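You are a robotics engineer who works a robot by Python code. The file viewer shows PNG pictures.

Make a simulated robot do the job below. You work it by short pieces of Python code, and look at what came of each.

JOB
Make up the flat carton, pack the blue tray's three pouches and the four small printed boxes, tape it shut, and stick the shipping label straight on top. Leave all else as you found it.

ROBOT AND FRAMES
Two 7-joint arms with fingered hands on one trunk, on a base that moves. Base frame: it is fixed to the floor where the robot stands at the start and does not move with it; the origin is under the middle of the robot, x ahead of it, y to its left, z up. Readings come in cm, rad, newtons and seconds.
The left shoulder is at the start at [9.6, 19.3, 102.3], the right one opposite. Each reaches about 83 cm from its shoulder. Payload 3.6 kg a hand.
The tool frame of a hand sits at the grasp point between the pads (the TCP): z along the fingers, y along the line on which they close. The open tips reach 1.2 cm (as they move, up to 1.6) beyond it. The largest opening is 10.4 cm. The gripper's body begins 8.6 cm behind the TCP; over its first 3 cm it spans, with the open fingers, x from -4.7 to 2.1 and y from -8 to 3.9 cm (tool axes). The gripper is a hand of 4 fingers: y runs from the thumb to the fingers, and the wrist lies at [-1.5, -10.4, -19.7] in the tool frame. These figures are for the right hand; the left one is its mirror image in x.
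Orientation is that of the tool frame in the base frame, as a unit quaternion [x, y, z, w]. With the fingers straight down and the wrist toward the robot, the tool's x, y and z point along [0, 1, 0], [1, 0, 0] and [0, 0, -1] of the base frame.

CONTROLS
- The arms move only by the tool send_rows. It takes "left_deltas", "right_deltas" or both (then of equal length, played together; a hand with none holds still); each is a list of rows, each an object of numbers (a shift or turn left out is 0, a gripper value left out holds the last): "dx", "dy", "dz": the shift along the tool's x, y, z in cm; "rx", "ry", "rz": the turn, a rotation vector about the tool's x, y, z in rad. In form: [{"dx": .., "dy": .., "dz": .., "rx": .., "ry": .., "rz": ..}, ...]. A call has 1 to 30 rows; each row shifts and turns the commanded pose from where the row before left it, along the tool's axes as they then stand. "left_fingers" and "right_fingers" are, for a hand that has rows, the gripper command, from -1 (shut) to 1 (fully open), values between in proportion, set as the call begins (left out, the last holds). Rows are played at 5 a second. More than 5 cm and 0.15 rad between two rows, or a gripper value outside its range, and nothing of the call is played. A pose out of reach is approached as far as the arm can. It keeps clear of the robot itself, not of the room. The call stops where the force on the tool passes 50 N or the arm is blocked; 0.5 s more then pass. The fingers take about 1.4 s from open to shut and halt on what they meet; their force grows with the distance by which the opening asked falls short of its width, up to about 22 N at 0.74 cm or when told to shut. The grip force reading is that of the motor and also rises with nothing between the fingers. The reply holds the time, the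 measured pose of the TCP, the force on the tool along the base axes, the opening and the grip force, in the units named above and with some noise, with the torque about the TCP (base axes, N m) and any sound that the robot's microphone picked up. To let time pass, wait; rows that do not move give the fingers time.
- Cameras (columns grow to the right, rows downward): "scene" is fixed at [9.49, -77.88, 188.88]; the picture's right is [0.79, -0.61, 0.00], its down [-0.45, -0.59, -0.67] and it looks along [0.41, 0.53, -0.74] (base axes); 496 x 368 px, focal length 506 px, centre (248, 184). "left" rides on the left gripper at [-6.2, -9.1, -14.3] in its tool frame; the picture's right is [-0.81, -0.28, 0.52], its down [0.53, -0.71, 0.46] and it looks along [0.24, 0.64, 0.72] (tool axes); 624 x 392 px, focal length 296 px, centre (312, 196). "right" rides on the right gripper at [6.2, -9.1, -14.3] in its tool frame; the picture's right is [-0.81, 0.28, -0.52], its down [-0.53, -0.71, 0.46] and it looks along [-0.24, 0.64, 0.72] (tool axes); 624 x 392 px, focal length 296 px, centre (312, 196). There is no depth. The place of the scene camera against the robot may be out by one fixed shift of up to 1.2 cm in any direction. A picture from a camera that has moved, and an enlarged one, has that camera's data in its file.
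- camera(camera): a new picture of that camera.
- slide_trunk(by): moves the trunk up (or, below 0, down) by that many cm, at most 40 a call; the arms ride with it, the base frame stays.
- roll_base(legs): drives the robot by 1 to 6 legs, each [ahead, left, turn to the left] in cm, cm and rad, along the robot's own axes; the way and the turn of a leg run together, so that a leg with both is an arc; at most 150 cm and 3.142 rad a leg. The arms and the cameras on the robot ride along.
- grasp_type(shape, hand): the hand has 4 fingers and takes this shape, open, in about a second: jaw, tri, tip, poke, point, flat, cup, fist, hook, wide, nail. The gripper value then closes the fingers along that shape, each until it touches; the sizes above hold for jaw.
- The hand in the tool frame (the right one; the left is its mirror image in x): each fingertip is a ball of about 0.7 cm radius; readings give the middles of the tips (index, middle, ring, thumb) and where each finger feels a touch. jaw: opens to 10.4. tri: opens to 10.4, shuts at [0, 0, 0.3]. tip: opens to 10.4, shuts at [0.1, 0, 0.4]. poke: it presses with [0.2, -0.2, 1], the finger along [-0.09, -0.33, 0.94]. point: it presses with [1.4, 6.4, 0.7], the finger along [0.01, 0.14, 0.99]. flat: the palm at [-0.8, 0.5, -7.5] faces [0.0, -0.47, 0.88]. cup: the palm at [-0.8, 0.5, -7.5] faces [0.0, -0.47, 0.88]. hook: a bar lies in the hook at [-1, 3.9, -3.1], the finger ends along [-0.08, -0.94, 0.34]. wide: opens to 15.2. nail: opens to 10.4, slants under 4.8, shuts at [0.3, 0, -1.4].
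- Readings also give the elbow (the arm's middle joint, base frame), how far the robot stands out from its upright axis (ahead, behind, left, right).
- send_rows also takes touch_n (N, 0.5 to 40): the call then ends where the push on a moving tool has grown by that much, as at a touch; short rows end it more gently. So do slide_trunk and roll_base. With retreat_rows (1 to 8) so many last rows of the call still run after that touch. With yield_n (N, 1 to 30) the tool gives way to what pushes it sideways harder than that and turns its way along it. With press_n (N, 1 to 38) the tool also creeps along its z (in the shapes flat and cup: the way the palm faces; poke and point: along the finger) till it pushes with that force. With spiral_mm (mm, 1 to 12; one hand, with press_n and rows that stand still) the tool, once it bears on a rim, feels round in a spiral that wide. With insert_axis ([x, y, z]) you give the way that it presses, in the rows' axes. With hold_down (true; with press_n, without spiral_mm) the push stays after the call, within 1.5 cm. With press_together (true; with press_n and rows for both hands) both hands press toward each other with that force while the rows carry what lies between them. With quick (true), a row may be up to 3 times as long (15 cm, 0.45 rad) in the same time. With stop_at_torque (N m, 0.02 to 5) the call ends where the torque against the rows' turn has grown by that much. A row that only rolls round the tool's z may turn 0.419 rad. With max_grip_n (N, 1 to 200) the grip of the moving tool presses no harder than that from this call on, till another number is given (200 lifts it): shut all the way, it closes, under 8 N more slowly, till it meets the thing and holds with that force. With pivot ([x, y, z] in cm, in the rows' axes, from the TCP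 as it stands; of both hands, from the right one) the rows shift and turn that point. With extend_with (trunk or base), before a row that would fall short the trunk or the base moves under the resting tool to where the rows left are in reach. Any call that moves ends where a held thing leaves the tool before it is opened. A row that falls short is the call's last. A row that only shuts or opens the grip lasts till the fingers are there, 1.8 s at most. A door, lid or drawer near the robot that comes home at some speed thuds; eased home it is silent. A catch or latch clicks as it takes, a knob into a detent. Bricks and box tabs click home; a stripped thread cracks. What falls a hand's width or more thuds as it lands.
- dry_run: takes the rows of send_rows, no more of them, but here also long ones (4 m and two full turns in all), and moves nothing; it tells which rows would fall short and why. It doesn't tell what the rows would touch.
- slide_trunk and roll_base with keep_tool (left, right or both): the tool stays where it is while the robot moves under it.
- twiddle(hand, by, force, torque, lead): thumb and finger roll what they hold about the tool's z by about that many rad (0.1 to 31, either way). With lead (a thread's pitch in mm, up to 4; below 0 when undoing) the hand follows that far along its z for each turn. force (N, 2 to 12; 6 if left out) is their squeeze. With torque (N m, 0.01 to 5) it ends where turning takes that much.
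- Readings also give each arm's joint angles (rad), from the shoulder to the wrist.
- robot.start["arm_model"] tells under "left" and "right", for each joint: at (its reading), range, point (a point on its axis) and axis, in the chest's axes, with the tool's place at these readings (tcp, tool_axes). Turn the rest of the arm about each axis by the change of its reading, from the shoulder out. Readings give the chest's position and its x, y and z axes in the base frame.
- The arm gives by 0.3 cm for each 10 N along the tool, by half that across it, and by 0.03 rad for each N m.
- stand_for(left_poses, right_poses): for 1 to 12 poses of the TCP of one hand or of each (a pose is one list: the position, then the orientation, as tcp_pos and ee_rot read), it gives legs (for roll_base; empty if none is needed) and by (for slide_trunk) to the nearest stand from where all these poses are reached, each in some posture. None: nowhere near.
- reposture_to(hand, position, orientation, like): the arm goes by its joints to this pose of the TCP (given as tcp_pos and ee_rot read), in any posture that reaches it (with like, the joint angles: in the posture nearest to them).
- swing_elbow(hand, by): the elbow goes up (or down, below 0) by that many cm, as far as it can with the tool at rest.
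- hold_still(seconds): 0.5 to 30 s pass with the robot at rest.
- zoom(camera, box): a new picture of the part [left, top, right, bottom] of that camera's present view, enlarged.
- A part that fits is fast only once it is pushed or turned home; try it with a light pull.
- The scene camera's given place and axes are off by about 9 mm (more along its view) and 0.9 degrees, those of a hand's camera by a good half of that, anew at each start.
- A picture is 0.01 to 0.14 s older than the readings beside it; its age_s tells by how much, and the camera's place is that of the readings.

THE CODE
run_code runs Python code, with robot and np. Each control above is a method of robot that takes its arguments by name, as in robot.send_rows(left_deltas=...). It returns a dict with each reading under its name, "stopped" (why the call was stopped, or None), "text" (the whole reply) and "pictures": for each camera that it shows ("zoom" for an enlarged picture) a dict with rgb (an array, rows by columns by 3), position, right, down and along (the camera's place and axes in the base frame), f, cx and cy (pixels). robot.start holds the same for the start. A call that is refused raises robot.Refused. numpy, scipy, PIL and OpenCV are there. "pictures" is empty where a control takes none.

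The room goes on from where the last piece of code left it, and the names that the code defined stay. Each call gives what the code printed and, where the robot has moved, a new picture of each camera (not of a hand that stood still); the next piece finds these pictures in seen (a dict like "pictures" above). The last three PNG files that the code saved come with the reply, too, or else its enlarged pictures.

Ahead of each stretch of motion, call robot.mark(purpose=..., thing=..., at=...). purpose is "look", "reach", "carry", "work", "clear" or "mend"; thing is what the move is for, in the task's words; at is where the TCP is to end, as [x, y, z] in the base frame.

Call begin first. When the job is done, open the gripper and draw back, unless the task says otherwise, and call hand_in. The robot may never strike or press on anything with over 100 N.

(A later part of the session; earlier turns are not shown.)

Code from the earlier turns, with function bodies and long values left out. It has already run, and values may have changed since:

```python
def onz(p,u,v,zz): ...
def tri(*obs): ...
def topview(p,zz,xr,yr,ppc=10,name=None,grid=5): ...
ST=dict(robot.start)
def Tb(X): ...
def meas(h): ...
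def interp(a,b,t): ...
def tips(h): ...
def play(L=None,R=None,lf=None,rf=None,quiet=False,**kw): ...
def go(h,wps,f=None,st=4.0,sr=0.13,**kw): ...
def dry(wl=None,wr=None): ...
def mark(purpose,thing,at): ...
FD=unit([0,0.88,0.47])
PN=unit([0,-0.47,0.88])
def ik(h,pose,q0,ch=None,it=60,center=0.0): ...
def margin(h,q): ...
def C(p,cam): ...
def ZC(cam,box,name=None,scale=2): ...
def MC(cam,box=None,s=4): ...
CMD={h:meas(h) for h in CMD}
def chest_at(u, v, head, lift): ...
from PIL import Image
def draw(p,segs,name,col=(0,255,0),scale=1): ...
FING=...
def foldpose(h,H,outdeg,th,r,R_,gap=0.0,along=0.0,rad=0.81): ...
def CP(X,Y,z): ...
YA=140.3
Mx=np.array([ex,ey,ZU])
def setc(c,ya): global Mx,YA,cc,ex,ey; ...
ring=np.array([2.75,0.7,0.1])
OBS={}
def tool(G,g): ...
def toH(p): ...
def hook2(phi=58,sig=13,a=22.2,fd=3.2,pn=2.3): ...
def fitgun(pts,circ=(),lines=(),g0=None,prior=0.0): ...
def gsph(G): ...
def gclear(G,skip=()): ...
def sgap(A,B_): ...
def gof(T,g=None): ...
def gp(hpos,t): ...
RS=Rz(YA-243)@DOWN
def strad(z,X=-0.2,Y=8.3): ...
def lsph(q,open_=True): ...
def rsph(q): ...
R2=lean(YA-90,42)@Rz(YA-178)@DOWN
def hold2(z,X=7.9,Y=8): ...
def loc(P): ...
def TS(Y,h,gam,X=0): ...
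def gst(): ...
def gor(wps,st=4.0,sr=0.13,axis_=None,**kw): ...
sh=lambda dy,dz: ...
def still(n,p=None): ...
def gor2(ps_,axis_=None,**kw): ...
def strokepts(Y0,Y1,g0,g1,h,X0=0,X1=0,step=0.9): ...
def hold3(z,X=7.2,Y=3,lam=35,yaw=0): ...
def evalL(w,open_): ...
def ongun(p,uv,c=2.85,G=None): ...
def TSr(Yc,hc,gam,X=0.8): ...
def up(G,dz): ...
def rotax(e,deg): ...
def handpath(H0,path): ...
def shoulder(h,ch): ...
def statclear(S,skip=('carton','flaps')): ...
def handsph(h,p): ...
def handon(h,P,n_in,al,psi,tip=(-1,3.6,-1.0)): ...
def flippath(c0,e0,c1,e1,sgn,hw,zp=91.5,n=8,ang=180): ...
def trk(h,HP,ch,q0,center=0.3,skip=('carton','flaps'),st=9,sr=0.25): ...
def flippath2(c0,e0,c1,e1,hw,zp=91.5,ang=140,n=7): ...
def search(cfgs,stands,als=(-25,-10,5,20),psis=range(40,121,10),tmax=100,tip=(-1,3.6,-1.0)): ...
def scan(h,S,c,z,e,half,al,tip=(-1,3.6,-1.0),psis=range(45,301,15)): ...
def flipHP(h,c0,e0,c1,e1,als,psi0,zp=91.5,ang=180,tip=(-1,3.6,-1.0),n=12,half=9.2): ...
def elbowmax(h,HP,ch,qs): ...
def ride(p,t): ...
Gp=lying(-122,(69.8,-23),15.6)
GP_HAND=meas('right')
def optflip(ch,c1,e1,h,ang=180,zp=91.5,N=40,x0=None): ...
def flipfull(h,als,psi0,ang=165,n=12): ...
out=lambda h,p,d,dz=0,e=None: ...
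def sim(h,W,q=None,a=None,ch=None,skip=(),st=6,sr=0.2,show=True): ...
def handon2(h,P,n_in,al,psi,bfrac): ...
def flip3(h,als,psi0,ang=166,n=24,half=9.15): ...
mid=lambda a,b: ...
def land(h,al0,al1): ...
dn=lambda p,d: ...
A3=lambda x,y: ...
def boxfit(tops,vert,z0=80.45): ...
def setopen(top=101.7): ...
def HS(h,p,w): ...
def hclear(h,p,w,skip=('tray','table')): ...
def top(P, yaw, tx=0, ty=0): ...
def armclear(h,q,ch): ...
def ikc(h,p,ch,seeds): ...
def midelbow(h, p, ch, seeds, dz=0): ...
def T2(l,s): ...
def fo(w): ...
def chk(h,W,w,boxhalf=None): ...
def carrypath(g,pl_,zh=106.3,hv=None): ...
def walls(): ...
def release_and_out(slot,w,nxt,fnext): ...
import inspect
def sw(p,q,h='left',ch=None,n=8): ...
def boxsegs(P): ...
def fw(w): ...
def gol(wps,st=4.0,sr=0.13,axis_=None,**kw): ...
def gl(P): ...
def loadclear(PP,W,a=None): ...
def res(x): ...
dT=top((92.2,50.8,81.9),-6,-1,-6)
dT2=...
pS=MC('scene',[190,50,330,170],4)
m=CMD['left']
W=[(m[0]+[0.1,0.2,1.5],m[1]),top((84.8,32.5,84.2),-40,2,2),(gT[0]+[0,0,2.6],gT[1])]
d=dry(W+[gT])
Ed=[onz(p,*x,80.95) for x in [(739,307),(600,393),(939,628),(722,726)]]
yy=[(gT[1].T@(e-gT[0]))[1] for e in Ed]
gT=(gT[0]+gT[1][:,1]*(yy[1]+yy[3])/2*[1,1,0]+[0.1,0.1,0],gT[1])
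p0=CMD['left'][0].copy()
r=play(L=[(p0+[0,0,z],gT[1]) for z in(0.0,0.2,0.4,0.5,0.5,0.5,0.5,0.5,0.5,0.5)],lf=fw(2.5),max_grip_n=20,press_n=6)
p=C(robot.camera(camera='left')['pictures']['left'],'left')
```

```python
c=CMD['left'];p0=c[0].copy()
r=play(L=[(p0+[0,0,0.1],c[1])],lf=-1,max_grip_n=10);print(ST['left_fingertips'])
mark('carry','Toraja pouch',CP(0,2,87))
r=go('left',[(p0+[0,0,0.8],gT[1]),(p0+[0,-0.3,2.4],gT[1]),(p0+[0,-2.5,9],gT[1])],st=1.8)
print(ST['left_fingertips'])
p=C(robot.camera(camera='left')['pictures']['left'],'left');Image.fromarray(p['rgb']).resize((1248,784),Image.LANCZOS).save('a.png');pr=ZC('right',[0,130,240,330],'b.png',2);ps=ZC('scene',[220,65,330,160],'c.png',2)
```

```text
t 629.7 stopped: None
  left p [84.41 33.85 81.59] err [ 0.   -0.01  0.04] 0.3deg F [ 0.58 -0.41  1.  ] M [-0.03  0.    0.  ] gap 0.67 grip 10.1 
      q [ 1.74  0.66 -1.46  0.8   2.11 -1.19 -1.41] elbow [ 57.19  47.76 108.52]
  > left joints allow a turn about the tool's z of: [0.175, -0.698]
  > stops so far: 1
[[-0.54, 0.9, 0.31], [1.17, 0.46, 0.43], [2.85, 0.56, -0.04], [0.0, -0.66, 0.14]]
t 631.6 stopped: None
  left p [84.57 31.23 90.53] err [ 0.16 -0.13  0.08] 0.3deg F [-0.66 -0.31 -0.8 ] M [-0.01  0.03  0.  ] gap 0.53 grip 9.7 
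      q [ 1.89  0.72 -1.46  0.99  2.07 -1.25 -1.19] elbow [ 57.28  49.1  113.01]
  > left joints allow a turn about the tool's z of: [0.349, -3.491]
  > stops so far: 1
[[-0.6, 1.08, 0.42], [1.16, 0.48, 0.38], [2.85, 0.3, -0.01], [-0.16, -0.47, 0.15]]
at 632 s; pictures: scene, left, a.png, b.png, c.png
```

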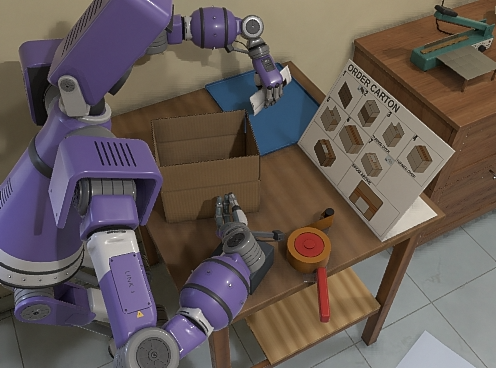

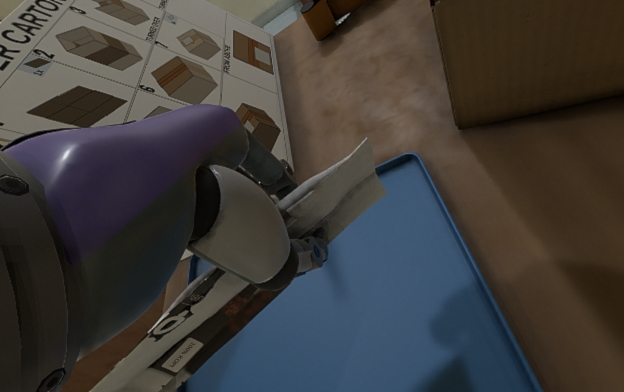

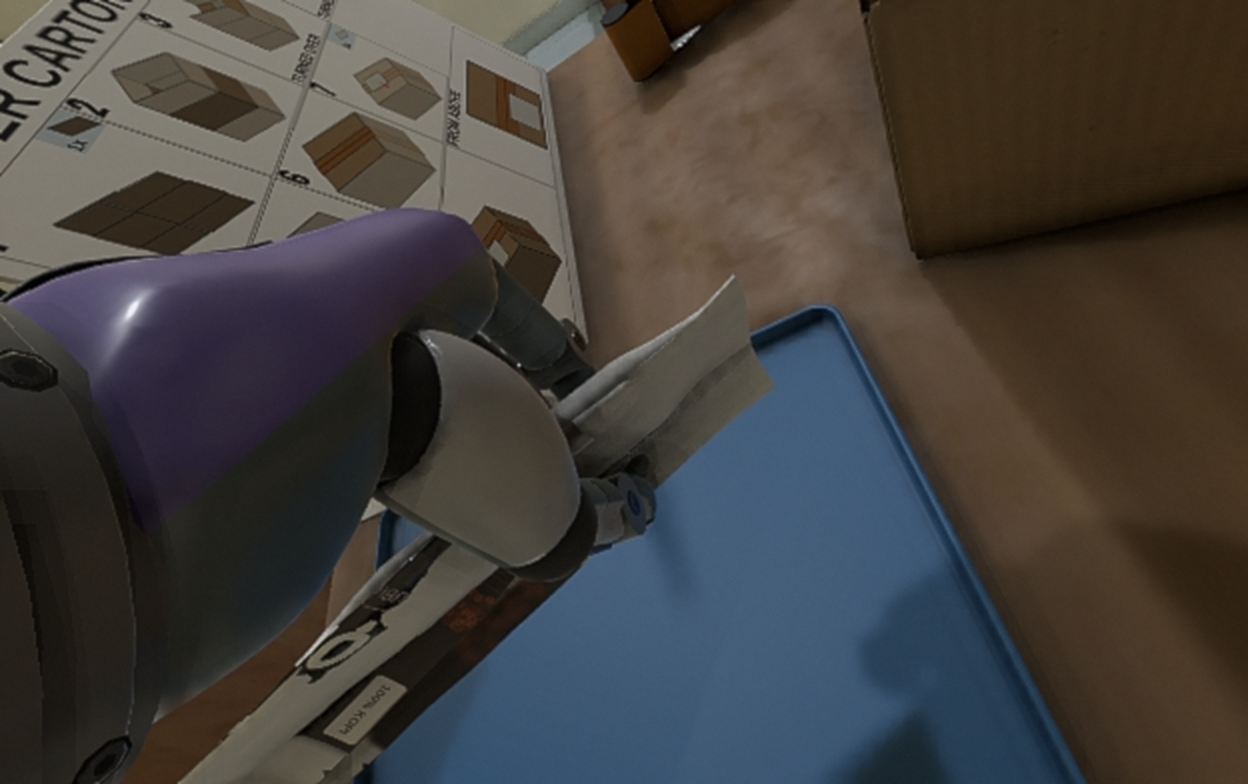

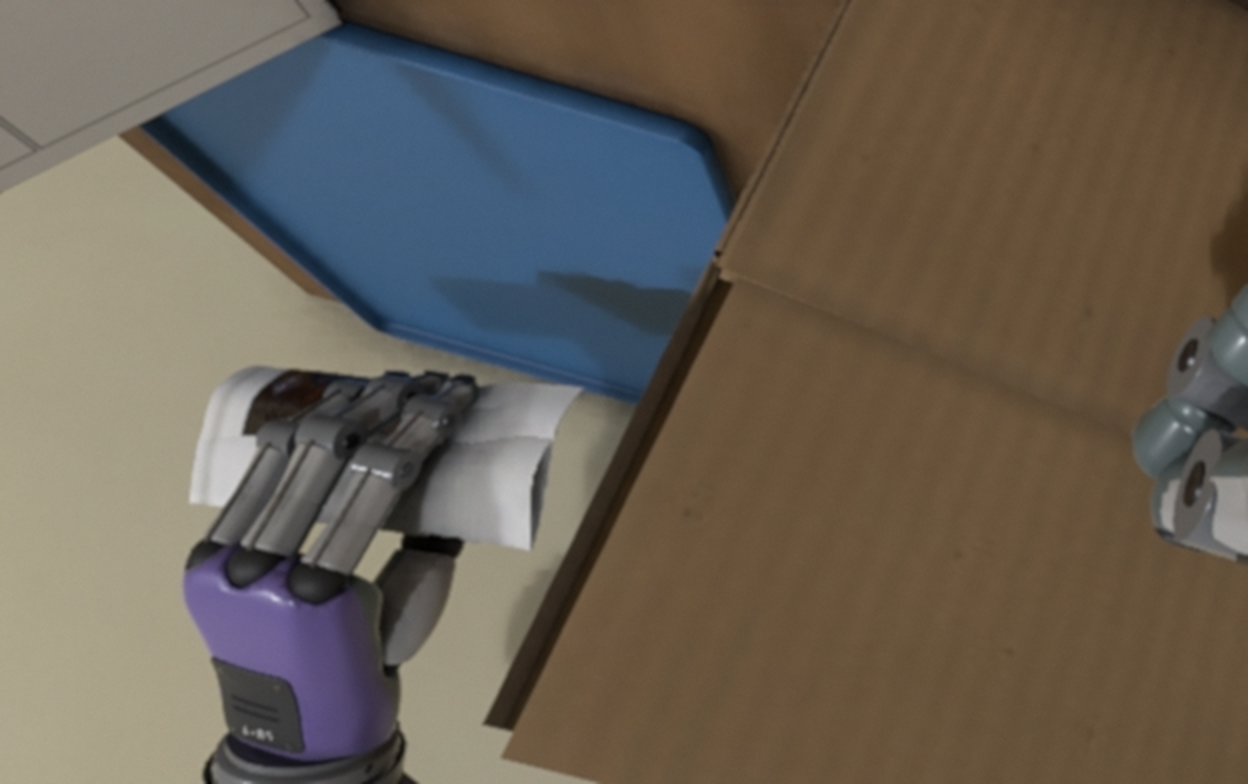

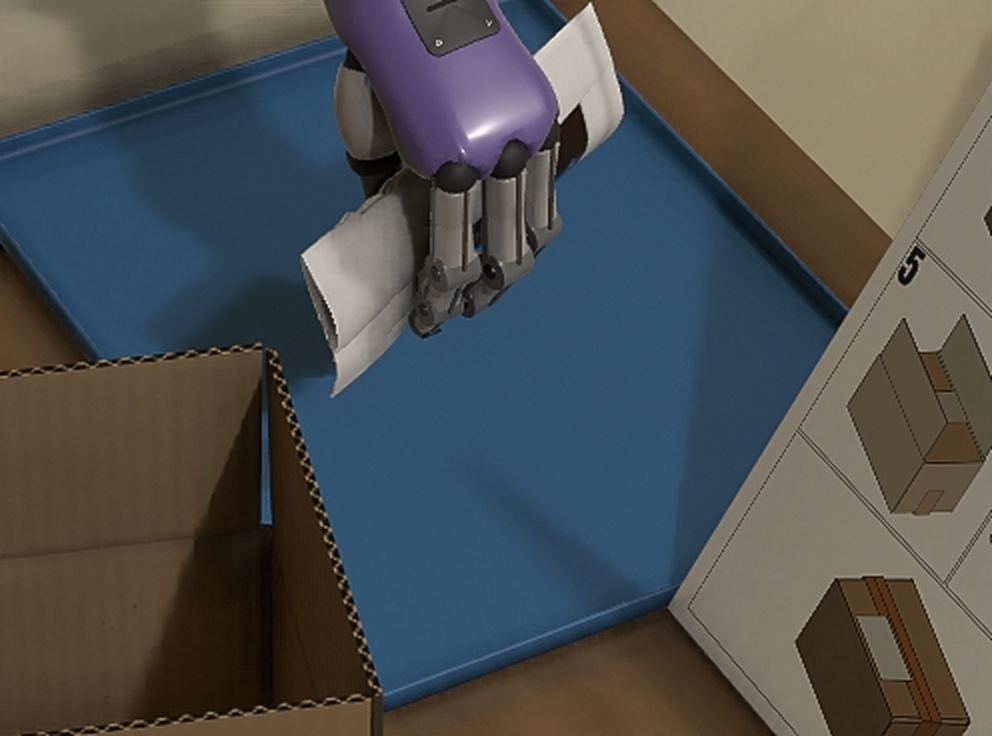

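```python
PP=np.array([[-6.5,1.3,1],[-6.5,0,-5.5],[3,-0.7,1.5],[12.3,-2.7,2],[12.3,-3.5,-5]])
yw=-121;slotP=top(CP(-1.2,2.6,86.6),yw,17,0)
W=[top((83,24,104),-98,-4,0),top((73,16,107.3),-115,-2,0),top(CP(-0.5,2.6,106),yw,6,0),top(CP(-0.8,2.6,96),yw,14,0)]
chk('left',W+[slotP],1);print(hclear('left',slotP,6));loadclear(PP,W+[slotP]);d=dry(W+[slotP])
if 'every row is in reach' in d['text']:
    r=go('left',W,st=3.2,sr=0.09)
    p=C(robot.camera(camera='left')['pictures']['left'],'left');draw(p,walls(),'a.png',scale=2);ps=ZC('scene',[130,60,300,230],'b.png',2)
```

```text
[ 83.  24. 104.] m 0.54 arm (7.5, 'wall') hand (4.5, 'card', 8) load 99.0 [59.0, 46.0, 120.0]
   [ 73.  16. 107.] m 0.54 arm (10.0, 'wall') hand (4.8, 'wF', 0) load 99.0 [59.0, 46.0, 122.0]
   [ 55.  16. 106.] m 0.33 arm (6.0, 'wall') hand (4.3, 'wF', 6) load 99.0 [56.0, 50.0, 123.0]
   [55. 15. 96.] m 0.26 arm (6.7, 'wall') hand (2.1, 'wR', 8) load 99.0 [58.0, 48.0, 116.0]
   [55. 15. 87.] m 0.27 arm (3.0, 'wL') hand (1.4, 'wR', 8) load 99.0 [59.0, 46.0, 113.0]
(0.6, 'wR', 8)
   load (4.3, 'card') [ 14.38 -32.48 101.82] [ 23.4  -14.55 109.49]
   load (-0.3, 'card') [  5.36 -26.91 105.21] [  8.73  -7.75 112.8 ]
   load (2.7, 'wF') [ -0.43 -10.04 104.29] [  0.17   9.21 111.47]
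   load (1.9, 'wF') [ -0.98 -10.07  94.71] [ -0.08   9.23 101.7 ]
   load (1.9, 'wF') [ -1.68 -10.08  85.26] [-0.42  9.29 92.4 ]
every row is in reach
left fingertips at the last pose, as now bent (base frame): [[55.2, 5.3, 85.8], [57.0, 4.5, 85.9], [58.2, 3.5, 86.4], [56.4, 6.0, 86.6]]
t 636.2 stopped: None
  left p [54.42 15.21 95.82] err [-0.29 -0.1  -0.18] 0.4deg F [-0.36  0.34 -0.1 ] M [ 0.05 -0.01 -0.03] gap 0.04 grip 9.9 
      q [ 2.11  0.67 -1.59  2.26  1.78 -1.2  -0.48] elbow [ 58.48  47.84 117.94]
  > left joints allow a turn about the tool's z of: [3.142, -0.524]
  > stops so far: 1
at 638 s; pictures: scene, left, a.png, b.png
```

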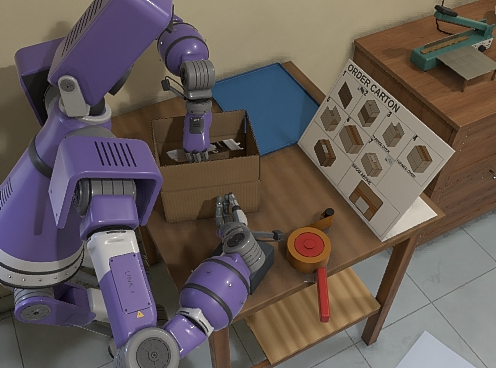

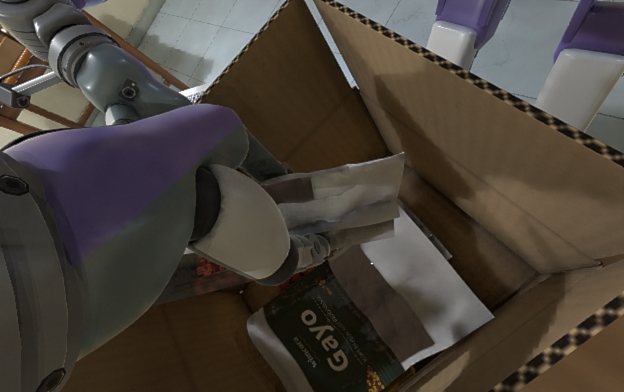

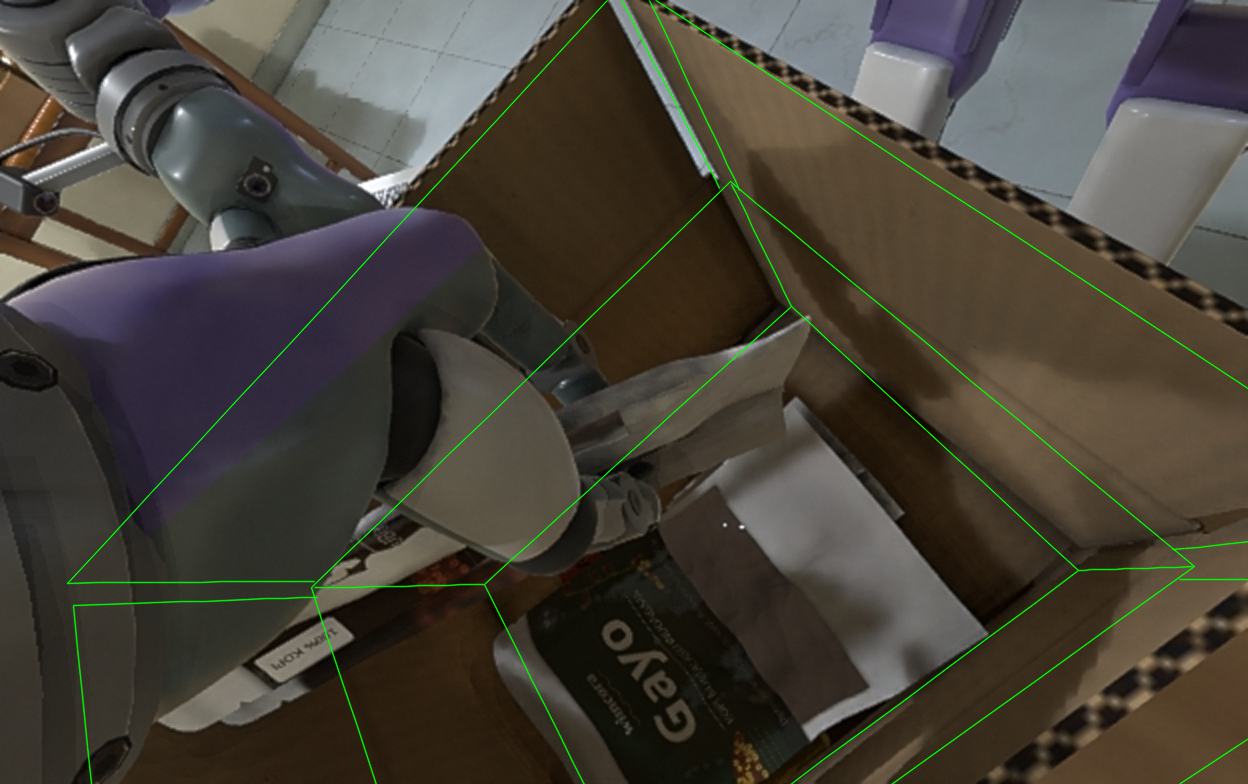

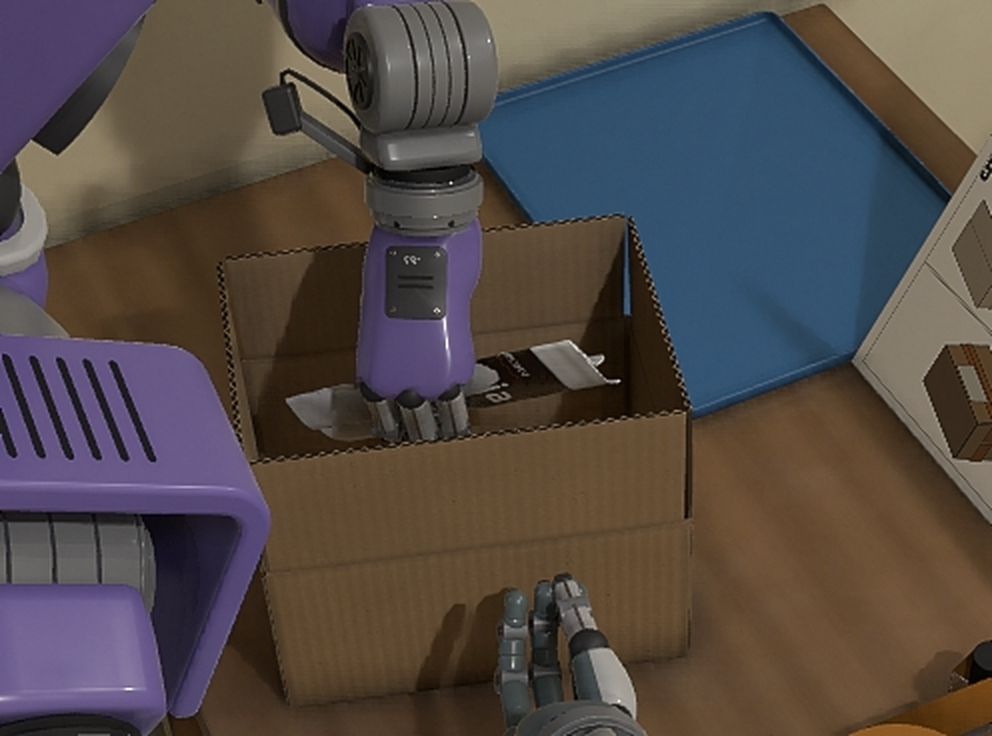

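```python
r=go('left',[(CP(-1.1,2.6,90.5),slotP[1])],st=2.7,quiet=True)
r=go('left',[slotP],st=1.2,touch_n=4)
if r['stopped']: CMD['left']=(meas('left')[0],slotP[1])
mark('clear','Toraja pouch',CP(0.5,0,98))
r=play(L=[CMD['left']],lf=fw(6.5),quiet=True)
p=C(robot.camera(camera='left')['pictures']['left'],'left');draw(p,walls(),'b.png',scale=2)
c=CMD['left']
r=go('left',[(c[0]+[0,0,4],c[1]),top(CP(0.0,1,98),-108,13,0)],st=2.5)
p=MC('left',s=2);draw(p,walls(),'a.png')
```

```text
t 645.3 stopped: None
  left p [54.56 14.97 86.46] err [-0.02  0.04 -0.14] 0.5deg F [0.23 0.44 1.  ] M [0.02 0.01 0.01] gap 0.0 grip 10.4 
      q [ 1.99  0.61 -1.78  2.22  1.51 -1.1  -0.44] elbow [ 59.33  46.04 113.51]
  > left joints allow a turn about the tool's z of: [3.142, -0.873]
  > stops so far: 1
t 650.0 stopped: None
  left p [56.49 15.59 97.92] err [ 0.    0.08 -0.08] 0.6deg F [ 0.56 -0.92  0.7 ] M [-0.03 -0.01 -0.02] gap 6.54 grip 0.2 
      q [ 2.17  0.73 -1.57  2.24  1.8  -1.19 -0.32] elbow [ 57.42  49.39 119.1 ]
  > left joints allow a turn about the tool's z of: [3.142, -0.698]
  > stops so far: 1
at 652 s; pictures: scene, left, b.png, a.png
```

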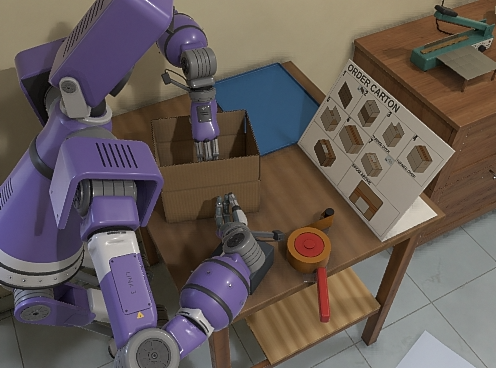

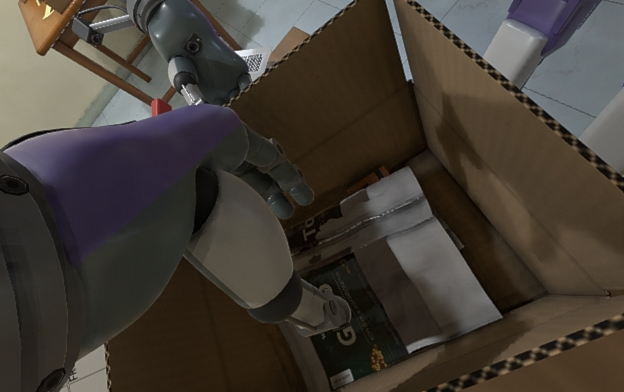

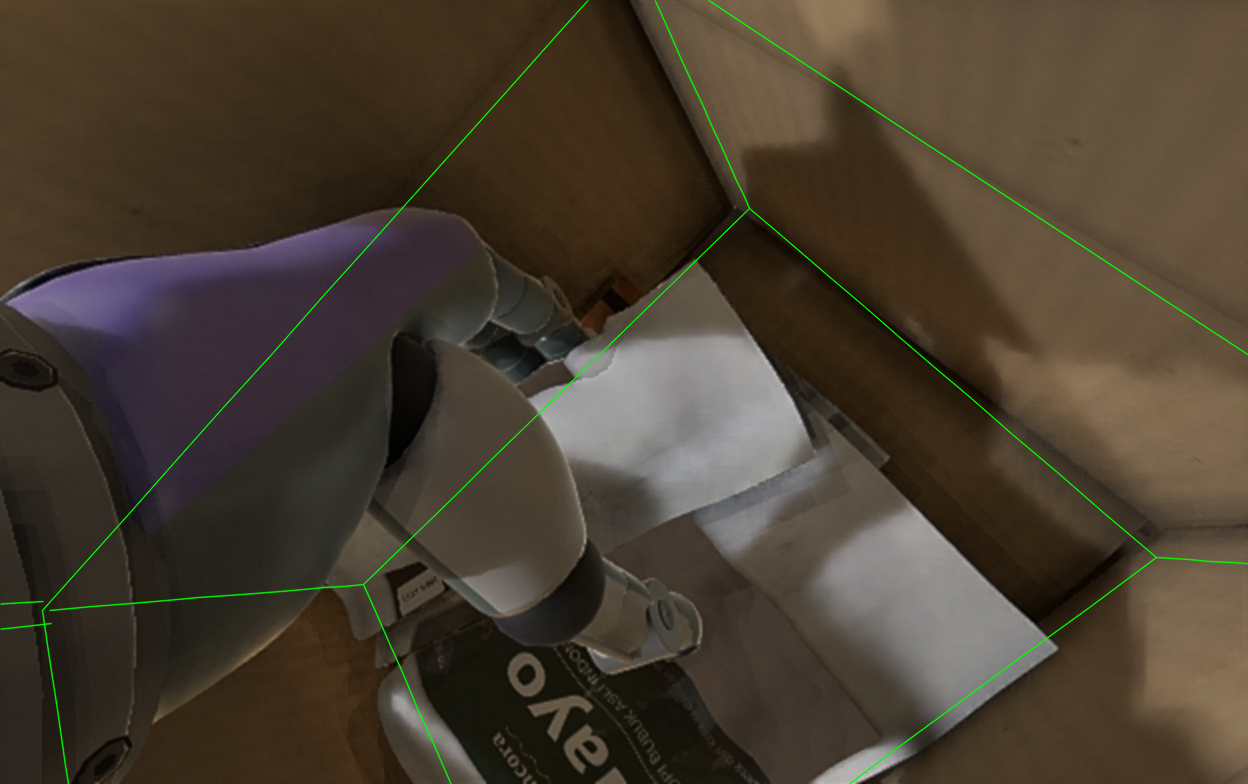

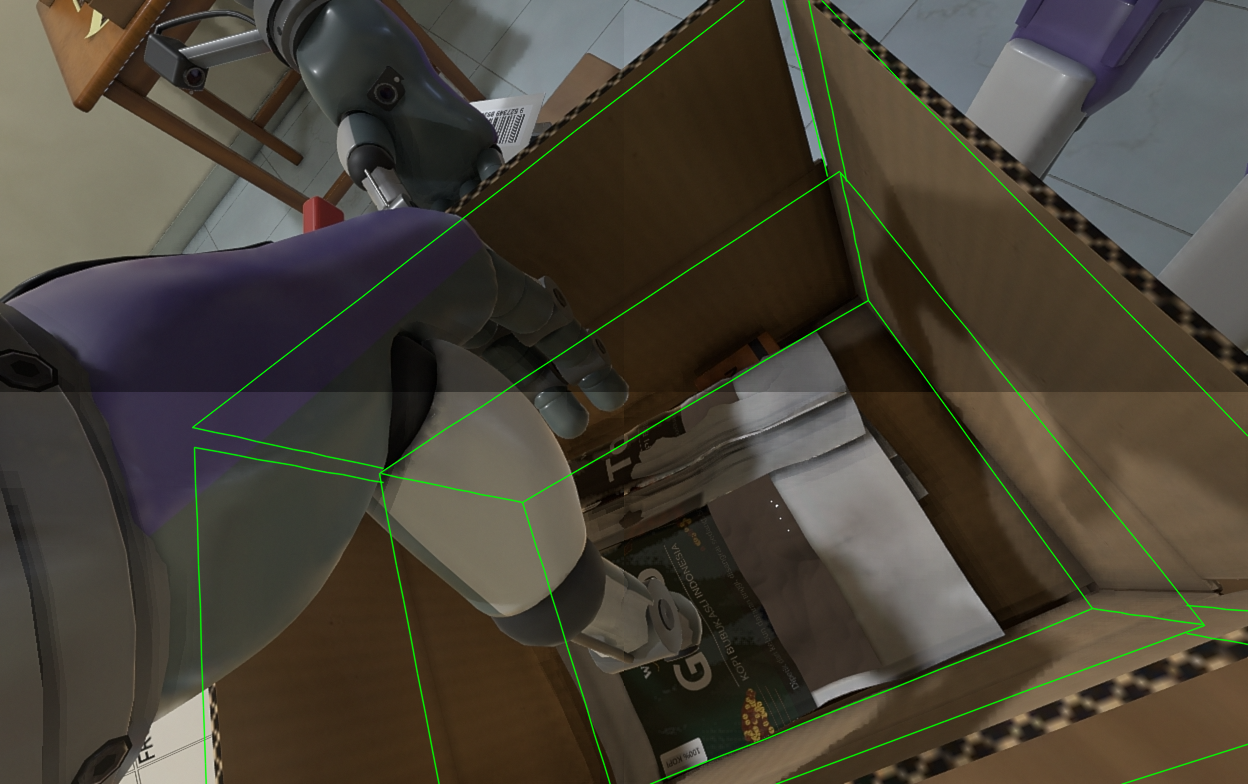

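```python
ps=ZC('scene',[140,95,275,230],'b.png',2)
pr=MC('right',s=2);Image.fromarray(pr['rgb']).save('c.png')
pl_=p
print(RS,R2,ring,FD,PN,FING['left'],FING['right'],GP_HAND,Gp,sep='\n')
```

```text
[[ 1.   -0.09  0.  ]
 [-0.09 -1.    0.  ]
 [ 0.    0.   -1.  ]]
[[ 0.37  0.86 -0.36]
 [ 0.65 -0.51 -0.57]
 [-0.67 -0.02 -0.74]]
[2.75 0.7  0.1 ]
[0.   0.88 0.47]
[ 0.   -0.47  0.88]
[[-0.6   0.7   0.4 ]
 [ 1.1   0.7   0.4 ]
 [ 2.7   0.8   0.  ]
 [-0.   -0.8   0.3 ]
 [-0.7   1.5  -0.7 ]
 [-0.85  2.3  -1.9 ]
 [-0.   -1.5  -0.8 ]
 [-0.   -2.2  -1.9 ]
 [ 2.8   1.6  -1.1 ]
 [ 2.9   2.4  -2.3 ]]
[[ 0.6   0.7   0.4 ]
 [-1.1   0.7   0.4 ]
 [-2.7   0.8   0.  ]
 [ 0.   -0.8   0.3 ]
 [ 0.7   1.5  -0.7 ]
 [ 0.85  2.3  -1.9 ]
 [ 0.   -1.5  -0.8 ]
 [ 0.   -2.2  -1.9 ]
 [-2.8   1.6  -1.1 ]
 [-2.9   2.4  -2.3 ]]
(array([ 66.27, -31.04,  78.74]), array([[-0.69, -0.73,  0.02],
       [-0.7 ,  0.65, -0.29],
       [ 0.19, -0.21, -0.96]]))
(array([ 81.12, -11.68,  82.85]), array([[-0.53, -0.85, -0.  ],
       [-0.85,  0.53, -0.  ],
       [ 0.  ,  0.  , -1.  ]]))
at 652 s; pictures: b.png, c.png
```

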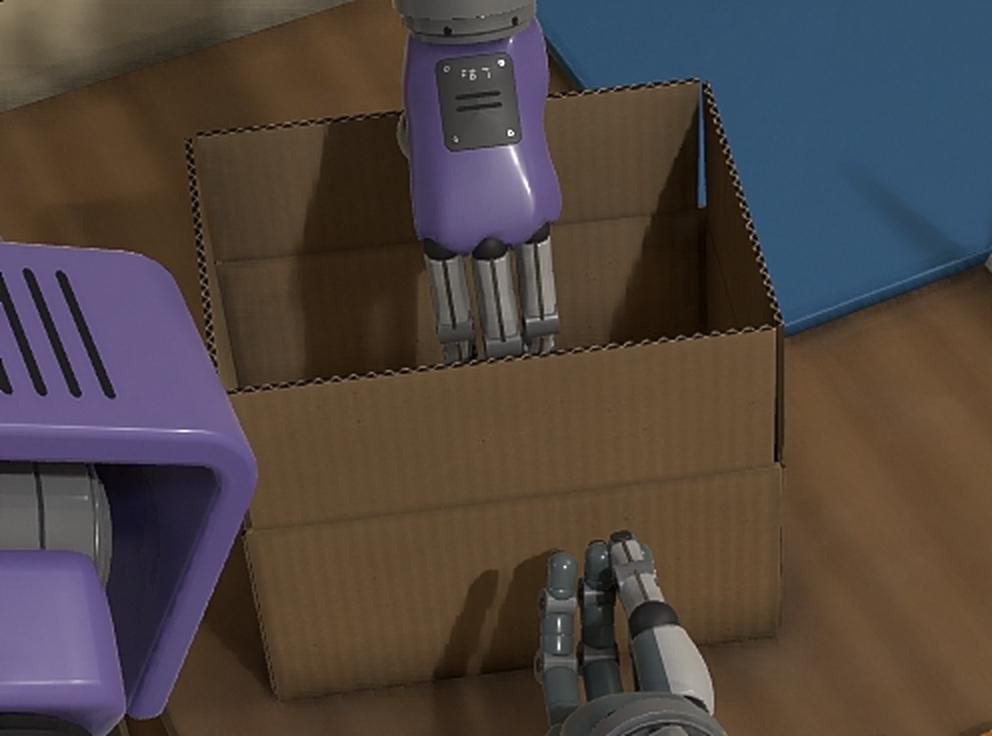

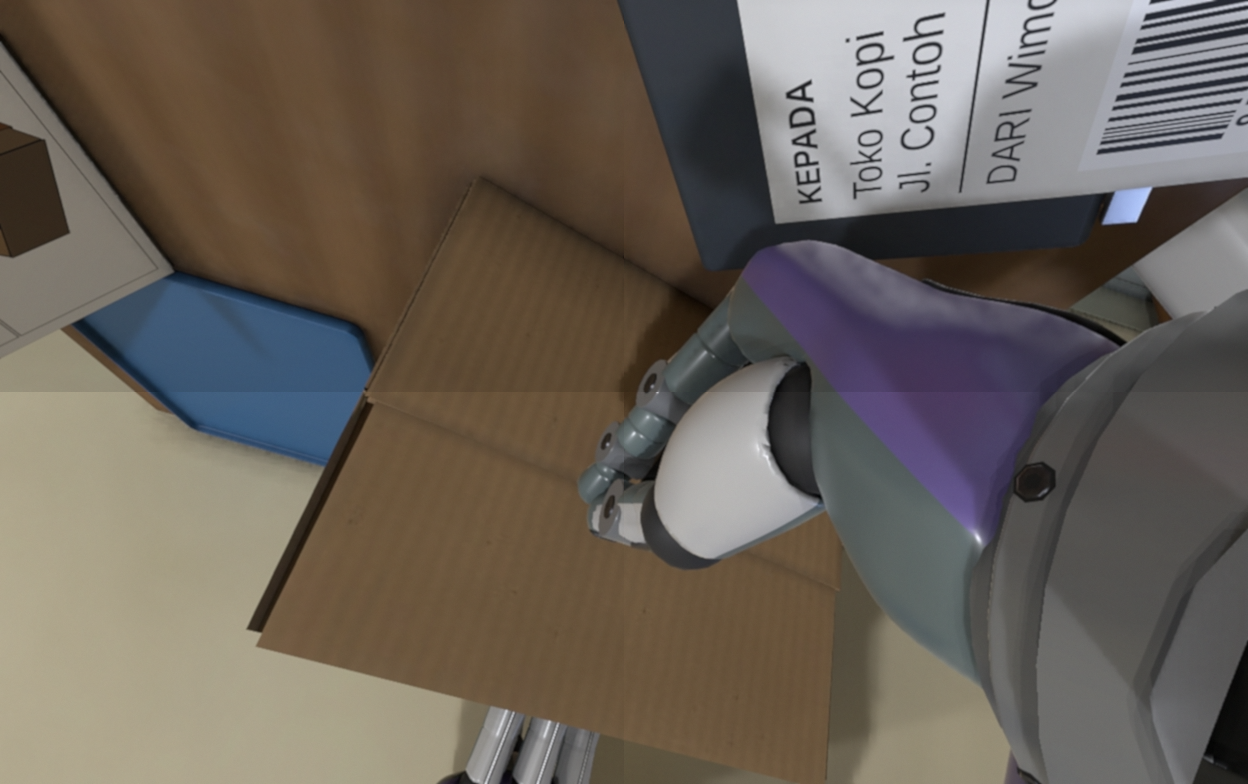

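```python
Ps={'NRb':onz(ps,278,701,80),'FRb':onz(ps,778,636,80),'NRh':onz(ps,247,533,92.6),'FRh':onz(ps,780,465,92.6),'NLh':onz(ps,217,263,92.6),'FLh':onz(ps,702,209,92.6),
'Rt_n':onz(ps,231,392,101.7),'Rt_f':onz(ps,775,326,101.7),'Lt_n':onz(ps,193,135,101.7),'Lt_f':onz(ps,700,81,101.7),'Ft_l':onz(ps,706,84,101.35),'Ft_r':onz(ps,781,325,101.35),'Nt_l':onz(ps,188,140,101.35),'Nt_r':onz(ps,214,370,101.35)}
for k,v in Ps.items():print(k,loc(v))
print('right cam',loc(onz(pr,481,177,80)),tri((pr,368,402),(ps,780,465))[0],loc(tri((pr,368,402),(ps,780,465))[0]),loc(tri((pr,837,590),(ps,247,533))[0]),loc(tri((pr,257,645),(ps,775,326))[0]))
print('left cam',loc(onz(pl_,1217,592,92.5)),loc(onz(pl_,822,163,92.5)),loc(onz(pl_,1090,590,80.7)),loc(onz(pl_,858,300,80.7)))
```

```text
NRb [-9.64 12.31 80.  ]
FRb [ -9.14 -12.87  80.  ]
NRh [-9.6  12.21 92.6 ]
FRh [ -8.97 -12.84  92.6 ]
NLh [ 8.91 13.19 92.6 ]
FLh [  9.33 -11.68  92.6 ]
Rt_n [ -9.41  11.72 101.7 ]
Rt_f [ -8.83 -12.51 101.7 ]
Lt_n [  8.15  13.1  101.7 ]
Lt_f [  8.58 -11.54 101.7 ]
Ft_l [  8.73 -11.86 101.35]
Ft_r [ -8.45 -12.85 101.35]
Nt_l [  8.24  13.39 101.35]
Nt_r [ -7.59  12.47 101.35]
right cam [ -9.09 -12.73  80.  ] [66.19  1.99 93.03] [ -9.36 -12.75  93.03] [-9.66 12.17 92.75] [ -8.94 -12.47 101.81]
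left cam [ 8.49 13.51 92.5 ] [-9.8  12.47 92.5 ] [ 8.33 13.05 80.7 ] [-9.04 12.26 80.7 ]
at 652 s; pictures: none, as the robot has not moved
```

```python
setc(CP(-0.22,0.27,0),161.3);setopen();OBS['wL']=(CP(8.6,0.3,90.85),YA,(12.9,.2,10.85))
mr=meas('right');print(loc(mr[0]),(Mx@mr[1]).round(2))
yl=YA-180+2
def LW(Y,ztip,tx=0,X=2.6): 
    R_=top((0,0,0),yl,tx,0)[1];return (CP(X,Y,ztip)-R_@np.array([0,0,-1.4]),R_)
LP=dict(n0=LW(6.2,98.3,10),n1=LW(0,91,0),f0=LW(-5.8,103,0),deep=LW(0,87.3,0),lf0=LW(0,99.5,0,X=11),lf1=LW(0,93.7,0,X=3))
HRt=CP(-9.05,0,92.65)
RP={f'r{th}_{yw}':foldpose('right',HRt,YA+90,th,6.5,top((0,0,0),yw,tx,0)[1],along=0) for th,tx in((0,-45),(90,-25)) for yw in(45,70)}
RP['gun']=GP_HAND
qL=[np.array(ST['left_joint angles']),np.array([1.8,.7,-1.9,2.0,.7,-1.0,1.6])];qR=[np.array(ST['right_joint angles']),np.array([1.,1.,-1.,1.2,0,0,0]),np.array([.5,1.,0,1.2,1,-.8,1]),np.array([0.5,0.8,0,1.2,-1,.8,-1])]
for S,lift in[((12,9,-8),15),((12,9,-8),10),((8,5,0),12)]:
    ch=chest_at(*S,lift);print(S,lift)
    for k,p_ in LP.items():
        x=midelbow('left',p_,ch,qL);print('  L',k,None if x is None else (x[0],x[1],x[2],x[3].round(1)))
    for k,p_ in RP.items():
        x=midelbow('right',p_,ch,qR);print('  R',k,None if x is None else (x[0],x[1],x[2],x[3].round(1)))
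```

```text
[-16.1   -4.58  95.35] [[ 0.01  0.16  0.99]
 [-0.99  0.16 -0.02]
 [-0.16 -0.97  0.16]]
(12, 9, -8) 15
  L n0 (0.0, (4.8, 'wall'), [42.0, 52.0, 116.0], array([ 2. ,  1.1, -1.4,  2.5,  1.2, -1.5,  1.2]))
  L n1 (0.14, (3.1, 'wN'), [43.0, 50.0, 113.0], array([ 1.8,  1.1, -1.6,  2.4,  0.7, -1.3,  1.3]))
  L f0 (0.33, (8.6, 'wall'), [46.0, 48.0, 118.0], array([ 2.1,  0.9, -1.5,  2.2,  1.1, -1.4,  1.1]))
  L deep (0.18, (-0.3, 'wN'), [43.0, 50.0, 111.0], array([ 1.8,  1. , -1.7,  2.3,  0.6, -1.2,  1.4]))
  L lf0 (0.19, (1.4, 'wall'), [36.0, 55.0, 117.0], array([ 2.1,  1.3, -1.6,  2.3,  1.1, -1.2,  0.9]))
  L lf1 (0.12, (5.7, 'wN'), [43.0, 51.0, 114.0], array([ 1.9,  1.1, -1.6,  2.4,  0.8, -1.3,  1.3]))
  R r0_45 (0.02, (13.8, 'label'), [25.0, -36.0, 99.0], array([ 1. ,  0.9, -0.9,  2.5,  0.2, -0.6,  0.7]))
  R r0_70 (0.32, (13.1, 'label'), [31.0, -39.0, 111.0], array([ 1.8,  1. , -1.6,  2.2, -0.2,  0.2,  1.4]))
  R r90_45 (0.24, (6.7, 'wR'), [42.0, -29.0, 112.0], array([ 1.9,  0.6, -1.8,  2.3,  0.3, -0.8,  1.3]))
  R r90_70 (0.45, (8.1, 'wR'), [40.0, -31.0, 113.0], array([ 1.9,  0.7, -1.7,  2.1,  1.2, -0.3,  0.2]))
  R gun None
(12, 9, -8) 10
  L n0 (0.0, (5.0, 'wall'), [42.0, 51.0, 113.0], array([ 2.2,  1.1, -1.3,  2.5,  1.4, -1.6,  1.2]))
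  L n1 (0.07, (3.1, 'wN'), [43.0, 50.0, 111.0], array([ 2. ,  1.1, -1.6,  2.4,  0.9, -1.3,  1.3]))
  L f0 (0.34, (8.7, 'wall'), [46.0, 48.0, 117.0], array([ 2.4,  0.9, -1.5,  2.2,  1.3, -1.4,  1.1]))
  L deep (0.1, (-0.3, 'wN'), [43.0, 50.0, 108.0], array([ 1.9,  1.1, -1.6,  2.4,  0.7, -1.3,  1.3]))
  L lf0 (0.18, (1.4, 'wall'), [37.0, 55.0, 115.0], array([ 2.4,  1.3, -1.7,  2.3,  1.3, -1.2,  0.9]))
  L lf1 (0.07, (5.3, 'wN'), [43.0, 51.0, 112.0], array([ 2.1,  1.1, -1.6,  2.4,  1. , -1.3,  1.3]))
  R r0_45 None
  R r0_70 (0.24, (13.1, 'label'), [31.0, -39.0, 109.0], array([ 1.9,  1.1, -1.6,  2.3, -0.6,  0.2,  1.9]))
  R r90_45 (0.17, (6.7, 'wR'), [43.0, -30.0, 110.0], array([ 2.1,  0.6, -1.7,  2.3,  0.4, -0.9,  1.2]))
  R r90_70 (0.38, (8.1, 'wR'), [41.0, -32.0, 109.0], array([ 2. ,  0.7, -1.6,  2.1,  1.3, -0.5,  0.2]))
  R gun None
(8, 5, 0) 12
  L n0 (0.22, (6.8, 'wall'), [34.0, 50.0, 117.0], array([ 2.2,  1. , -1.6,  2.3,  1.3, -1.3,  1. ]))
  L n1 (0.33, (3.1, 'wN'), [36.0, 48.0, 111.0], array([ 2. ,  1. , -1.6,  2.2,  0.9, -1.2,  1.1]))
  L f0 (0.58, (11.5, 'wall'), [39.0, 45.0, 118.0], array([ 2.3,  0.8, -1.5,  1.9,  1.2, -1.3,  0.9]))
  L deep (0.36, (-0.3, 'wN'), [36.0, 48.0, 110.0], array([ 1.9,  0.9, -1.7,  2.2,  0.8, -1.1,  1.1]))
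  L lf0 (0.45, (5.0, 'wall'), [32.0, 51.0, 115.0], array([ 2.2,  1.1, -1.6,  2.1,  1.3, -1.1,  0.7]))
  L lf1 (0.32, (5.7, 'wL'), [36.0, 48.0, 113.0], array([ 2. ,  1. , -1.6,  2.2,  1. , -1.2,  1. ]))
  R r0_45 (0.01, (12.3, 'label'), [29.0, -37.0, 96.0], array([ 1.1,  0.9, -0.8,  2.5,  0.3, -0.7,  0.8]))
  R r0_70 (0.3, (13.1, 'label'), [33.0, -40.0, 110.0], array([ 1.9,  1.1, -1.6,  2.2, -0.5,  0.1,  1.8]))
  R r90_45 (0.28, (6.7, 'wR'), [43.0, -30.0, 110.0], array([ 2. ,  0.6, -1.7,  2.2,  0.4, -0.9,  1.3]))
  R r90_70 (0.48, (8.1, 'wR'), [42.0, -32.0, 111.0], array([ 2. ,  0.7, -1.7,  2. ,  1.1, -0.4,  0.3]))
  R gun None
at 652 s; pictures: none, as the robot has not moved
```

```python
rng=np.random.default_rng(0)
AM=robot.start['arm_model'];LIM={h:np.array([j['range'] for j in AM[h]['joints']]) if 'joints' in AM[h] else None for h in('left','right')}
print(LIM['right'])
ch=chest_at(20,8,-12,15);sols=[]
for i in range(25):
    s=rng.uniform(LIM['right'][:,0],LIM['right'][:,1]);q,e,_=ik('right',GP_HAND,s,ch,it=60,center=0.3)
    if e<0.01:sols.append((round(margin('right',q),2),q.round(1).tolist()))
print(sorted(sols)[::-1][:8])
qG=[np.array(s[1]) for s in sorted(sols)[::-1][:5]]
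for S,lift in[((10,-4,0),10),((10,-6,4),10),((8,-7,0),8)]:
    ch=chest_at(*S,lift);print(S,lift)
    for k,p_ in LP.items():
        x=midelbow('left',p_,ch,qL);print('  L',k,None if x is None else (x[0],x[1],x[2],x[3].round(1)))
    for k,p_ in RP.items():
        if '45' in k: continue
        x=midelbow('right',p_,ch,qR if k!='gun' else qG);print('  R',k,None if x is None else (x[0],x[1],x[2],x[3].round(1)))
```

```text
None
Traceback (most recent call last):
  File "code336", line 6, in <module>
    s=rng.uniform(LIM['right'][:,0],LIM['right'][:,1]);q,e,_=ik('right',GP_HAND,s,ch,it=60,center=0.3)
                  ~~~~~~~~~~~~^^^^^
TypeError: 'NoneType' object is not subscriptable
at 652 s; pictures: none, as the robot has not moved
```

```python
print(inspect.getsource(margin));print(type(AM['right']), list(AM['right'].keys()) if isinstance(AM['right'],dict) else len(AM['right']))
ch=chest_at(20,8,-12,15);sols=[]
for i in range(25):
    s=rng.uniform([-1,0,-2,0.5,-2.5,-1.3,-2.5],[2.5,1.5,2,2,2.5,1.3,2.5]);q,e,_=ik('right',GP_HAND,s,ch,it=60,center=0.3)
    if e<0.01:sols.append((round(margin('right',q),2),q.round(1).tolist()))
print(sorted(sols)[::-1][:8])
qG=[np.array(s[1]) for s in sorted(sols)[::-1][:5]]
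for S,lift in[((10,-4,0),10),((10,-6,4),10),((8,-7,0),8)]:
    ch=chest_at(*S,lift);print(S,lift)
    for k,p_ in LP.items():
        x=midelbow('left',p_,ch,qL);print('  L',k,None if x is None else (x[0],x[1],x[2],x[3].round(1)))
    for k,p_ in RP.items():
        if '45' in k: continue
        x=midelbow('right',p_,ch,qR if k!='gun' else qG);print('  R',k,None if x is None else (x[0],x[1],x[2],x[3].round(1)))
```

```text
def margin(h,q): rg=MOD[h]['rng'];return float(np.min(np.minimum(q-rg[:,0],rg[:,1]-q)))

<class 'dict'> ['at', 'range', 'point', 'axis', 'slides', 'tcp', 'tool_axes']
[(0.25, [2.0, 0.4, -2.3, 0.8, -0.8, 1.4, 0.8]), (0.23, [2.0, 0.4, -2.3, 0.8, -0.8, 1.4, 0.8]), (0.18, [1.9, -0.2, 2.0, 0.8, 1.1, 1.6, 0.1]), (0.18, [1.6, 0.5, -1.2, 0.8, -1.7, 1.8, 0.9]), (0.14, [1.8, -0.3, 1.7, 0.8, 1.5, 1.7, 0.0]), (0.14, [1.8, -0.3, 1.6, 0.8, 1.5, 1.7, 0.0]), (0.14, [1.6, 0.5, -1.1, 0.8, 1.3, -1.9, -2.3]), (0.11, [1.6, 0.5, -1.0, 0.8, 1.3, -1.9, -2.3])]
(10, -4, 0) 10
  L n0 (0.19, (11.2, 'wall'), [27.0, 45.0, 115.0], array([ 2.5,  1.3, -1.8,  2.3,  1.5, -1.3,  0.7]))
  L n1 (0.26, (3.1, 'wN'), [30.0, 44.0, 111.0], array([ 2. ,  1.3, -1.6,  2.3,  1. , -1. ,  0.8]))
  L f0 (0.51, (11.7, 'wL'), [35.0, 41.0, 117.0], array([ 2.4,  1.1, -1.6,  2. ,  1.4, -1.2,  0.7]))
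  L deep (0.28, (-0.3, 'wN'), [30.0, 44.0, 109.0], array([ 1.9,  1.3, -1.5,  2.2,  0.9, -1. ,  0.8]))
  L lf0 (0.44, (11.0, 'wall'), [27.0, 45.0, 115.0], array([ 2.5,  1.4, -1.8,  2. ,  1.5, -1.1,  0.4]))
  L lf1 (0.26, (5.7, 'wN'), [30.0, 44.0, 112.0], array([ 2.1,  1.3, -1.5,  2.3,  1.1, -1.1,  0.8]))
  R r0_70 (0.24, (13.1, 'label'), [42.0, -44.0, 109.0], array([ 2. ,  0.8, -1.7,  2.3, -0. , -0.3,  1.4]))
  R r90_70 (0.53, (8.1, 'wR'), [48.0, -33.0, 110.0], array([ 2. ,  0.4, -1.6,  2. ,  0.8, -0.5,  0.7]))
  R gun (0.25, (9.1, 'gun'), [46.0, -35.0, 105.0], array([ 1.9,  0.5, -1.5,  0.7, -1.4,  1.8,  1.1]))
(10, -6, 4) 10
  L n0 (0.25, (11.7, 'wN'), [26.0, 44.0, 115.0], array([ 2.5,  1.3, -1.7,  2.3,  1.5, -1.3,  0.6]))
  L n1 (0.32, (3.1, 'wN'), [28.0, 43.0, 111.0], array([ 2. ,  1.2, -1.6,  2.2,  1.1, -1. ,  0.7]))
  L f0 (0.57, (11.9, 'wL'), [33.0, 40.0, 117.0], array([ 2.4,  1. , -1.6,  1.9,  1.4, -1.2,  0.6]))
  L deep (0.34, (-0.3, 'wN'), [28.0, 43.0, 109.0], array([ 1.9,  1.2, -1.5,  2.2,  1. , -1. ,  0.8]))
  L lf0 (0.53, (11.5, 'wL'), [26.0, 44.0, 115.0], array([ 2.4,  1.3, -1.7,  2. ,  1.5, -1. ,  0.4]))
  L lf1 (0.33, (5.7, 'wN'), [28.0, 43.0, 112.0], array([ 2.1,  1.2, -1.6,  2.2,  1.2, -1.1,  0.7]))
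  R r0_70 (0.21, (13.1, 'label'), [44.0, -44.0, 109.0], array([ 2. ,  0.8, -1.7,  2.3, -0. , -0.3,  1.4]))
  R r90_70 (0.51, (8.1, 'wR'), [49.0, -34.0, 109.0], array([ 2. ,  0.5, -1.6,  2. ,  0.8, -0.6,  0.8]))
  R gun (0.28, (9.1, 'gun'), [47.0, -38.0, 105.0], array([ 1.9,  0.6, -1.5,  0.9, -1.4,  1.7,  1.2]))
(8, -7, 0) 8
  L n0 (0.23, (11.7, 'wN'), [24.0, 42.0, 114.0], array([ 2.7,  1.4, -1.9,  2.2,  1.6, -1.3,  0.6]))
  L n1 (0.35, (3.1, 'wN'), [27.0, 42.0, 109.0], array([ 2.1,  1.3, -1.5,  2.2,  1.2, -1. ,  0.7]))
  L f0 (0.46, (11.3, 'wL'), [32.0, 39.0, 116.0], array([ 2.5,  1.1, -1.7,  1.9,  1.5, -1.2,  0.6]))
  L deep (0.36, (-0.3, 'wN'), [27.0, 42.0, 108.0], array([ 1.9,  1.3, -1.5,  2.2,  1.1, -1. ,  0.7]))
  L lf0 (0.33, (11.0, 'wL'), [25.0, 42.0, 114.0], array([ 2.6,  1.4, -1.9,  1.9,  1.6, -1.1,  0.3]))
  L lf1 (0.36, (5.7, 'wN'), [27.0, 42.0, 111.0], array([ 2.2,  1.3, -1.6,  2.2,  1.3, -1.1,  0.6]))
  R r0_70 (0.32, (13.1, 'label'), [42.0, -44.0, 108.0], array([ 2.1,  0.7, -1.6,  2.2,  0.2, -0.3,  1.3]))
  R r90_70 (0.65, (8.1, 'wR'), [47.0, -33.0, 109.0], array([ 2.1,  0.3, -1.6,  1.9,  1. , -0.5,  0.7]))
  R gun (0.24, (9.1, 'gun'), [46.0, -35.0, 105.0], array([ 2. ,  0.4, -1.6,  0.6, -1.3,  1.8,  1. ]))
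at 652 s; pictures: none, as the robot has not moved
```

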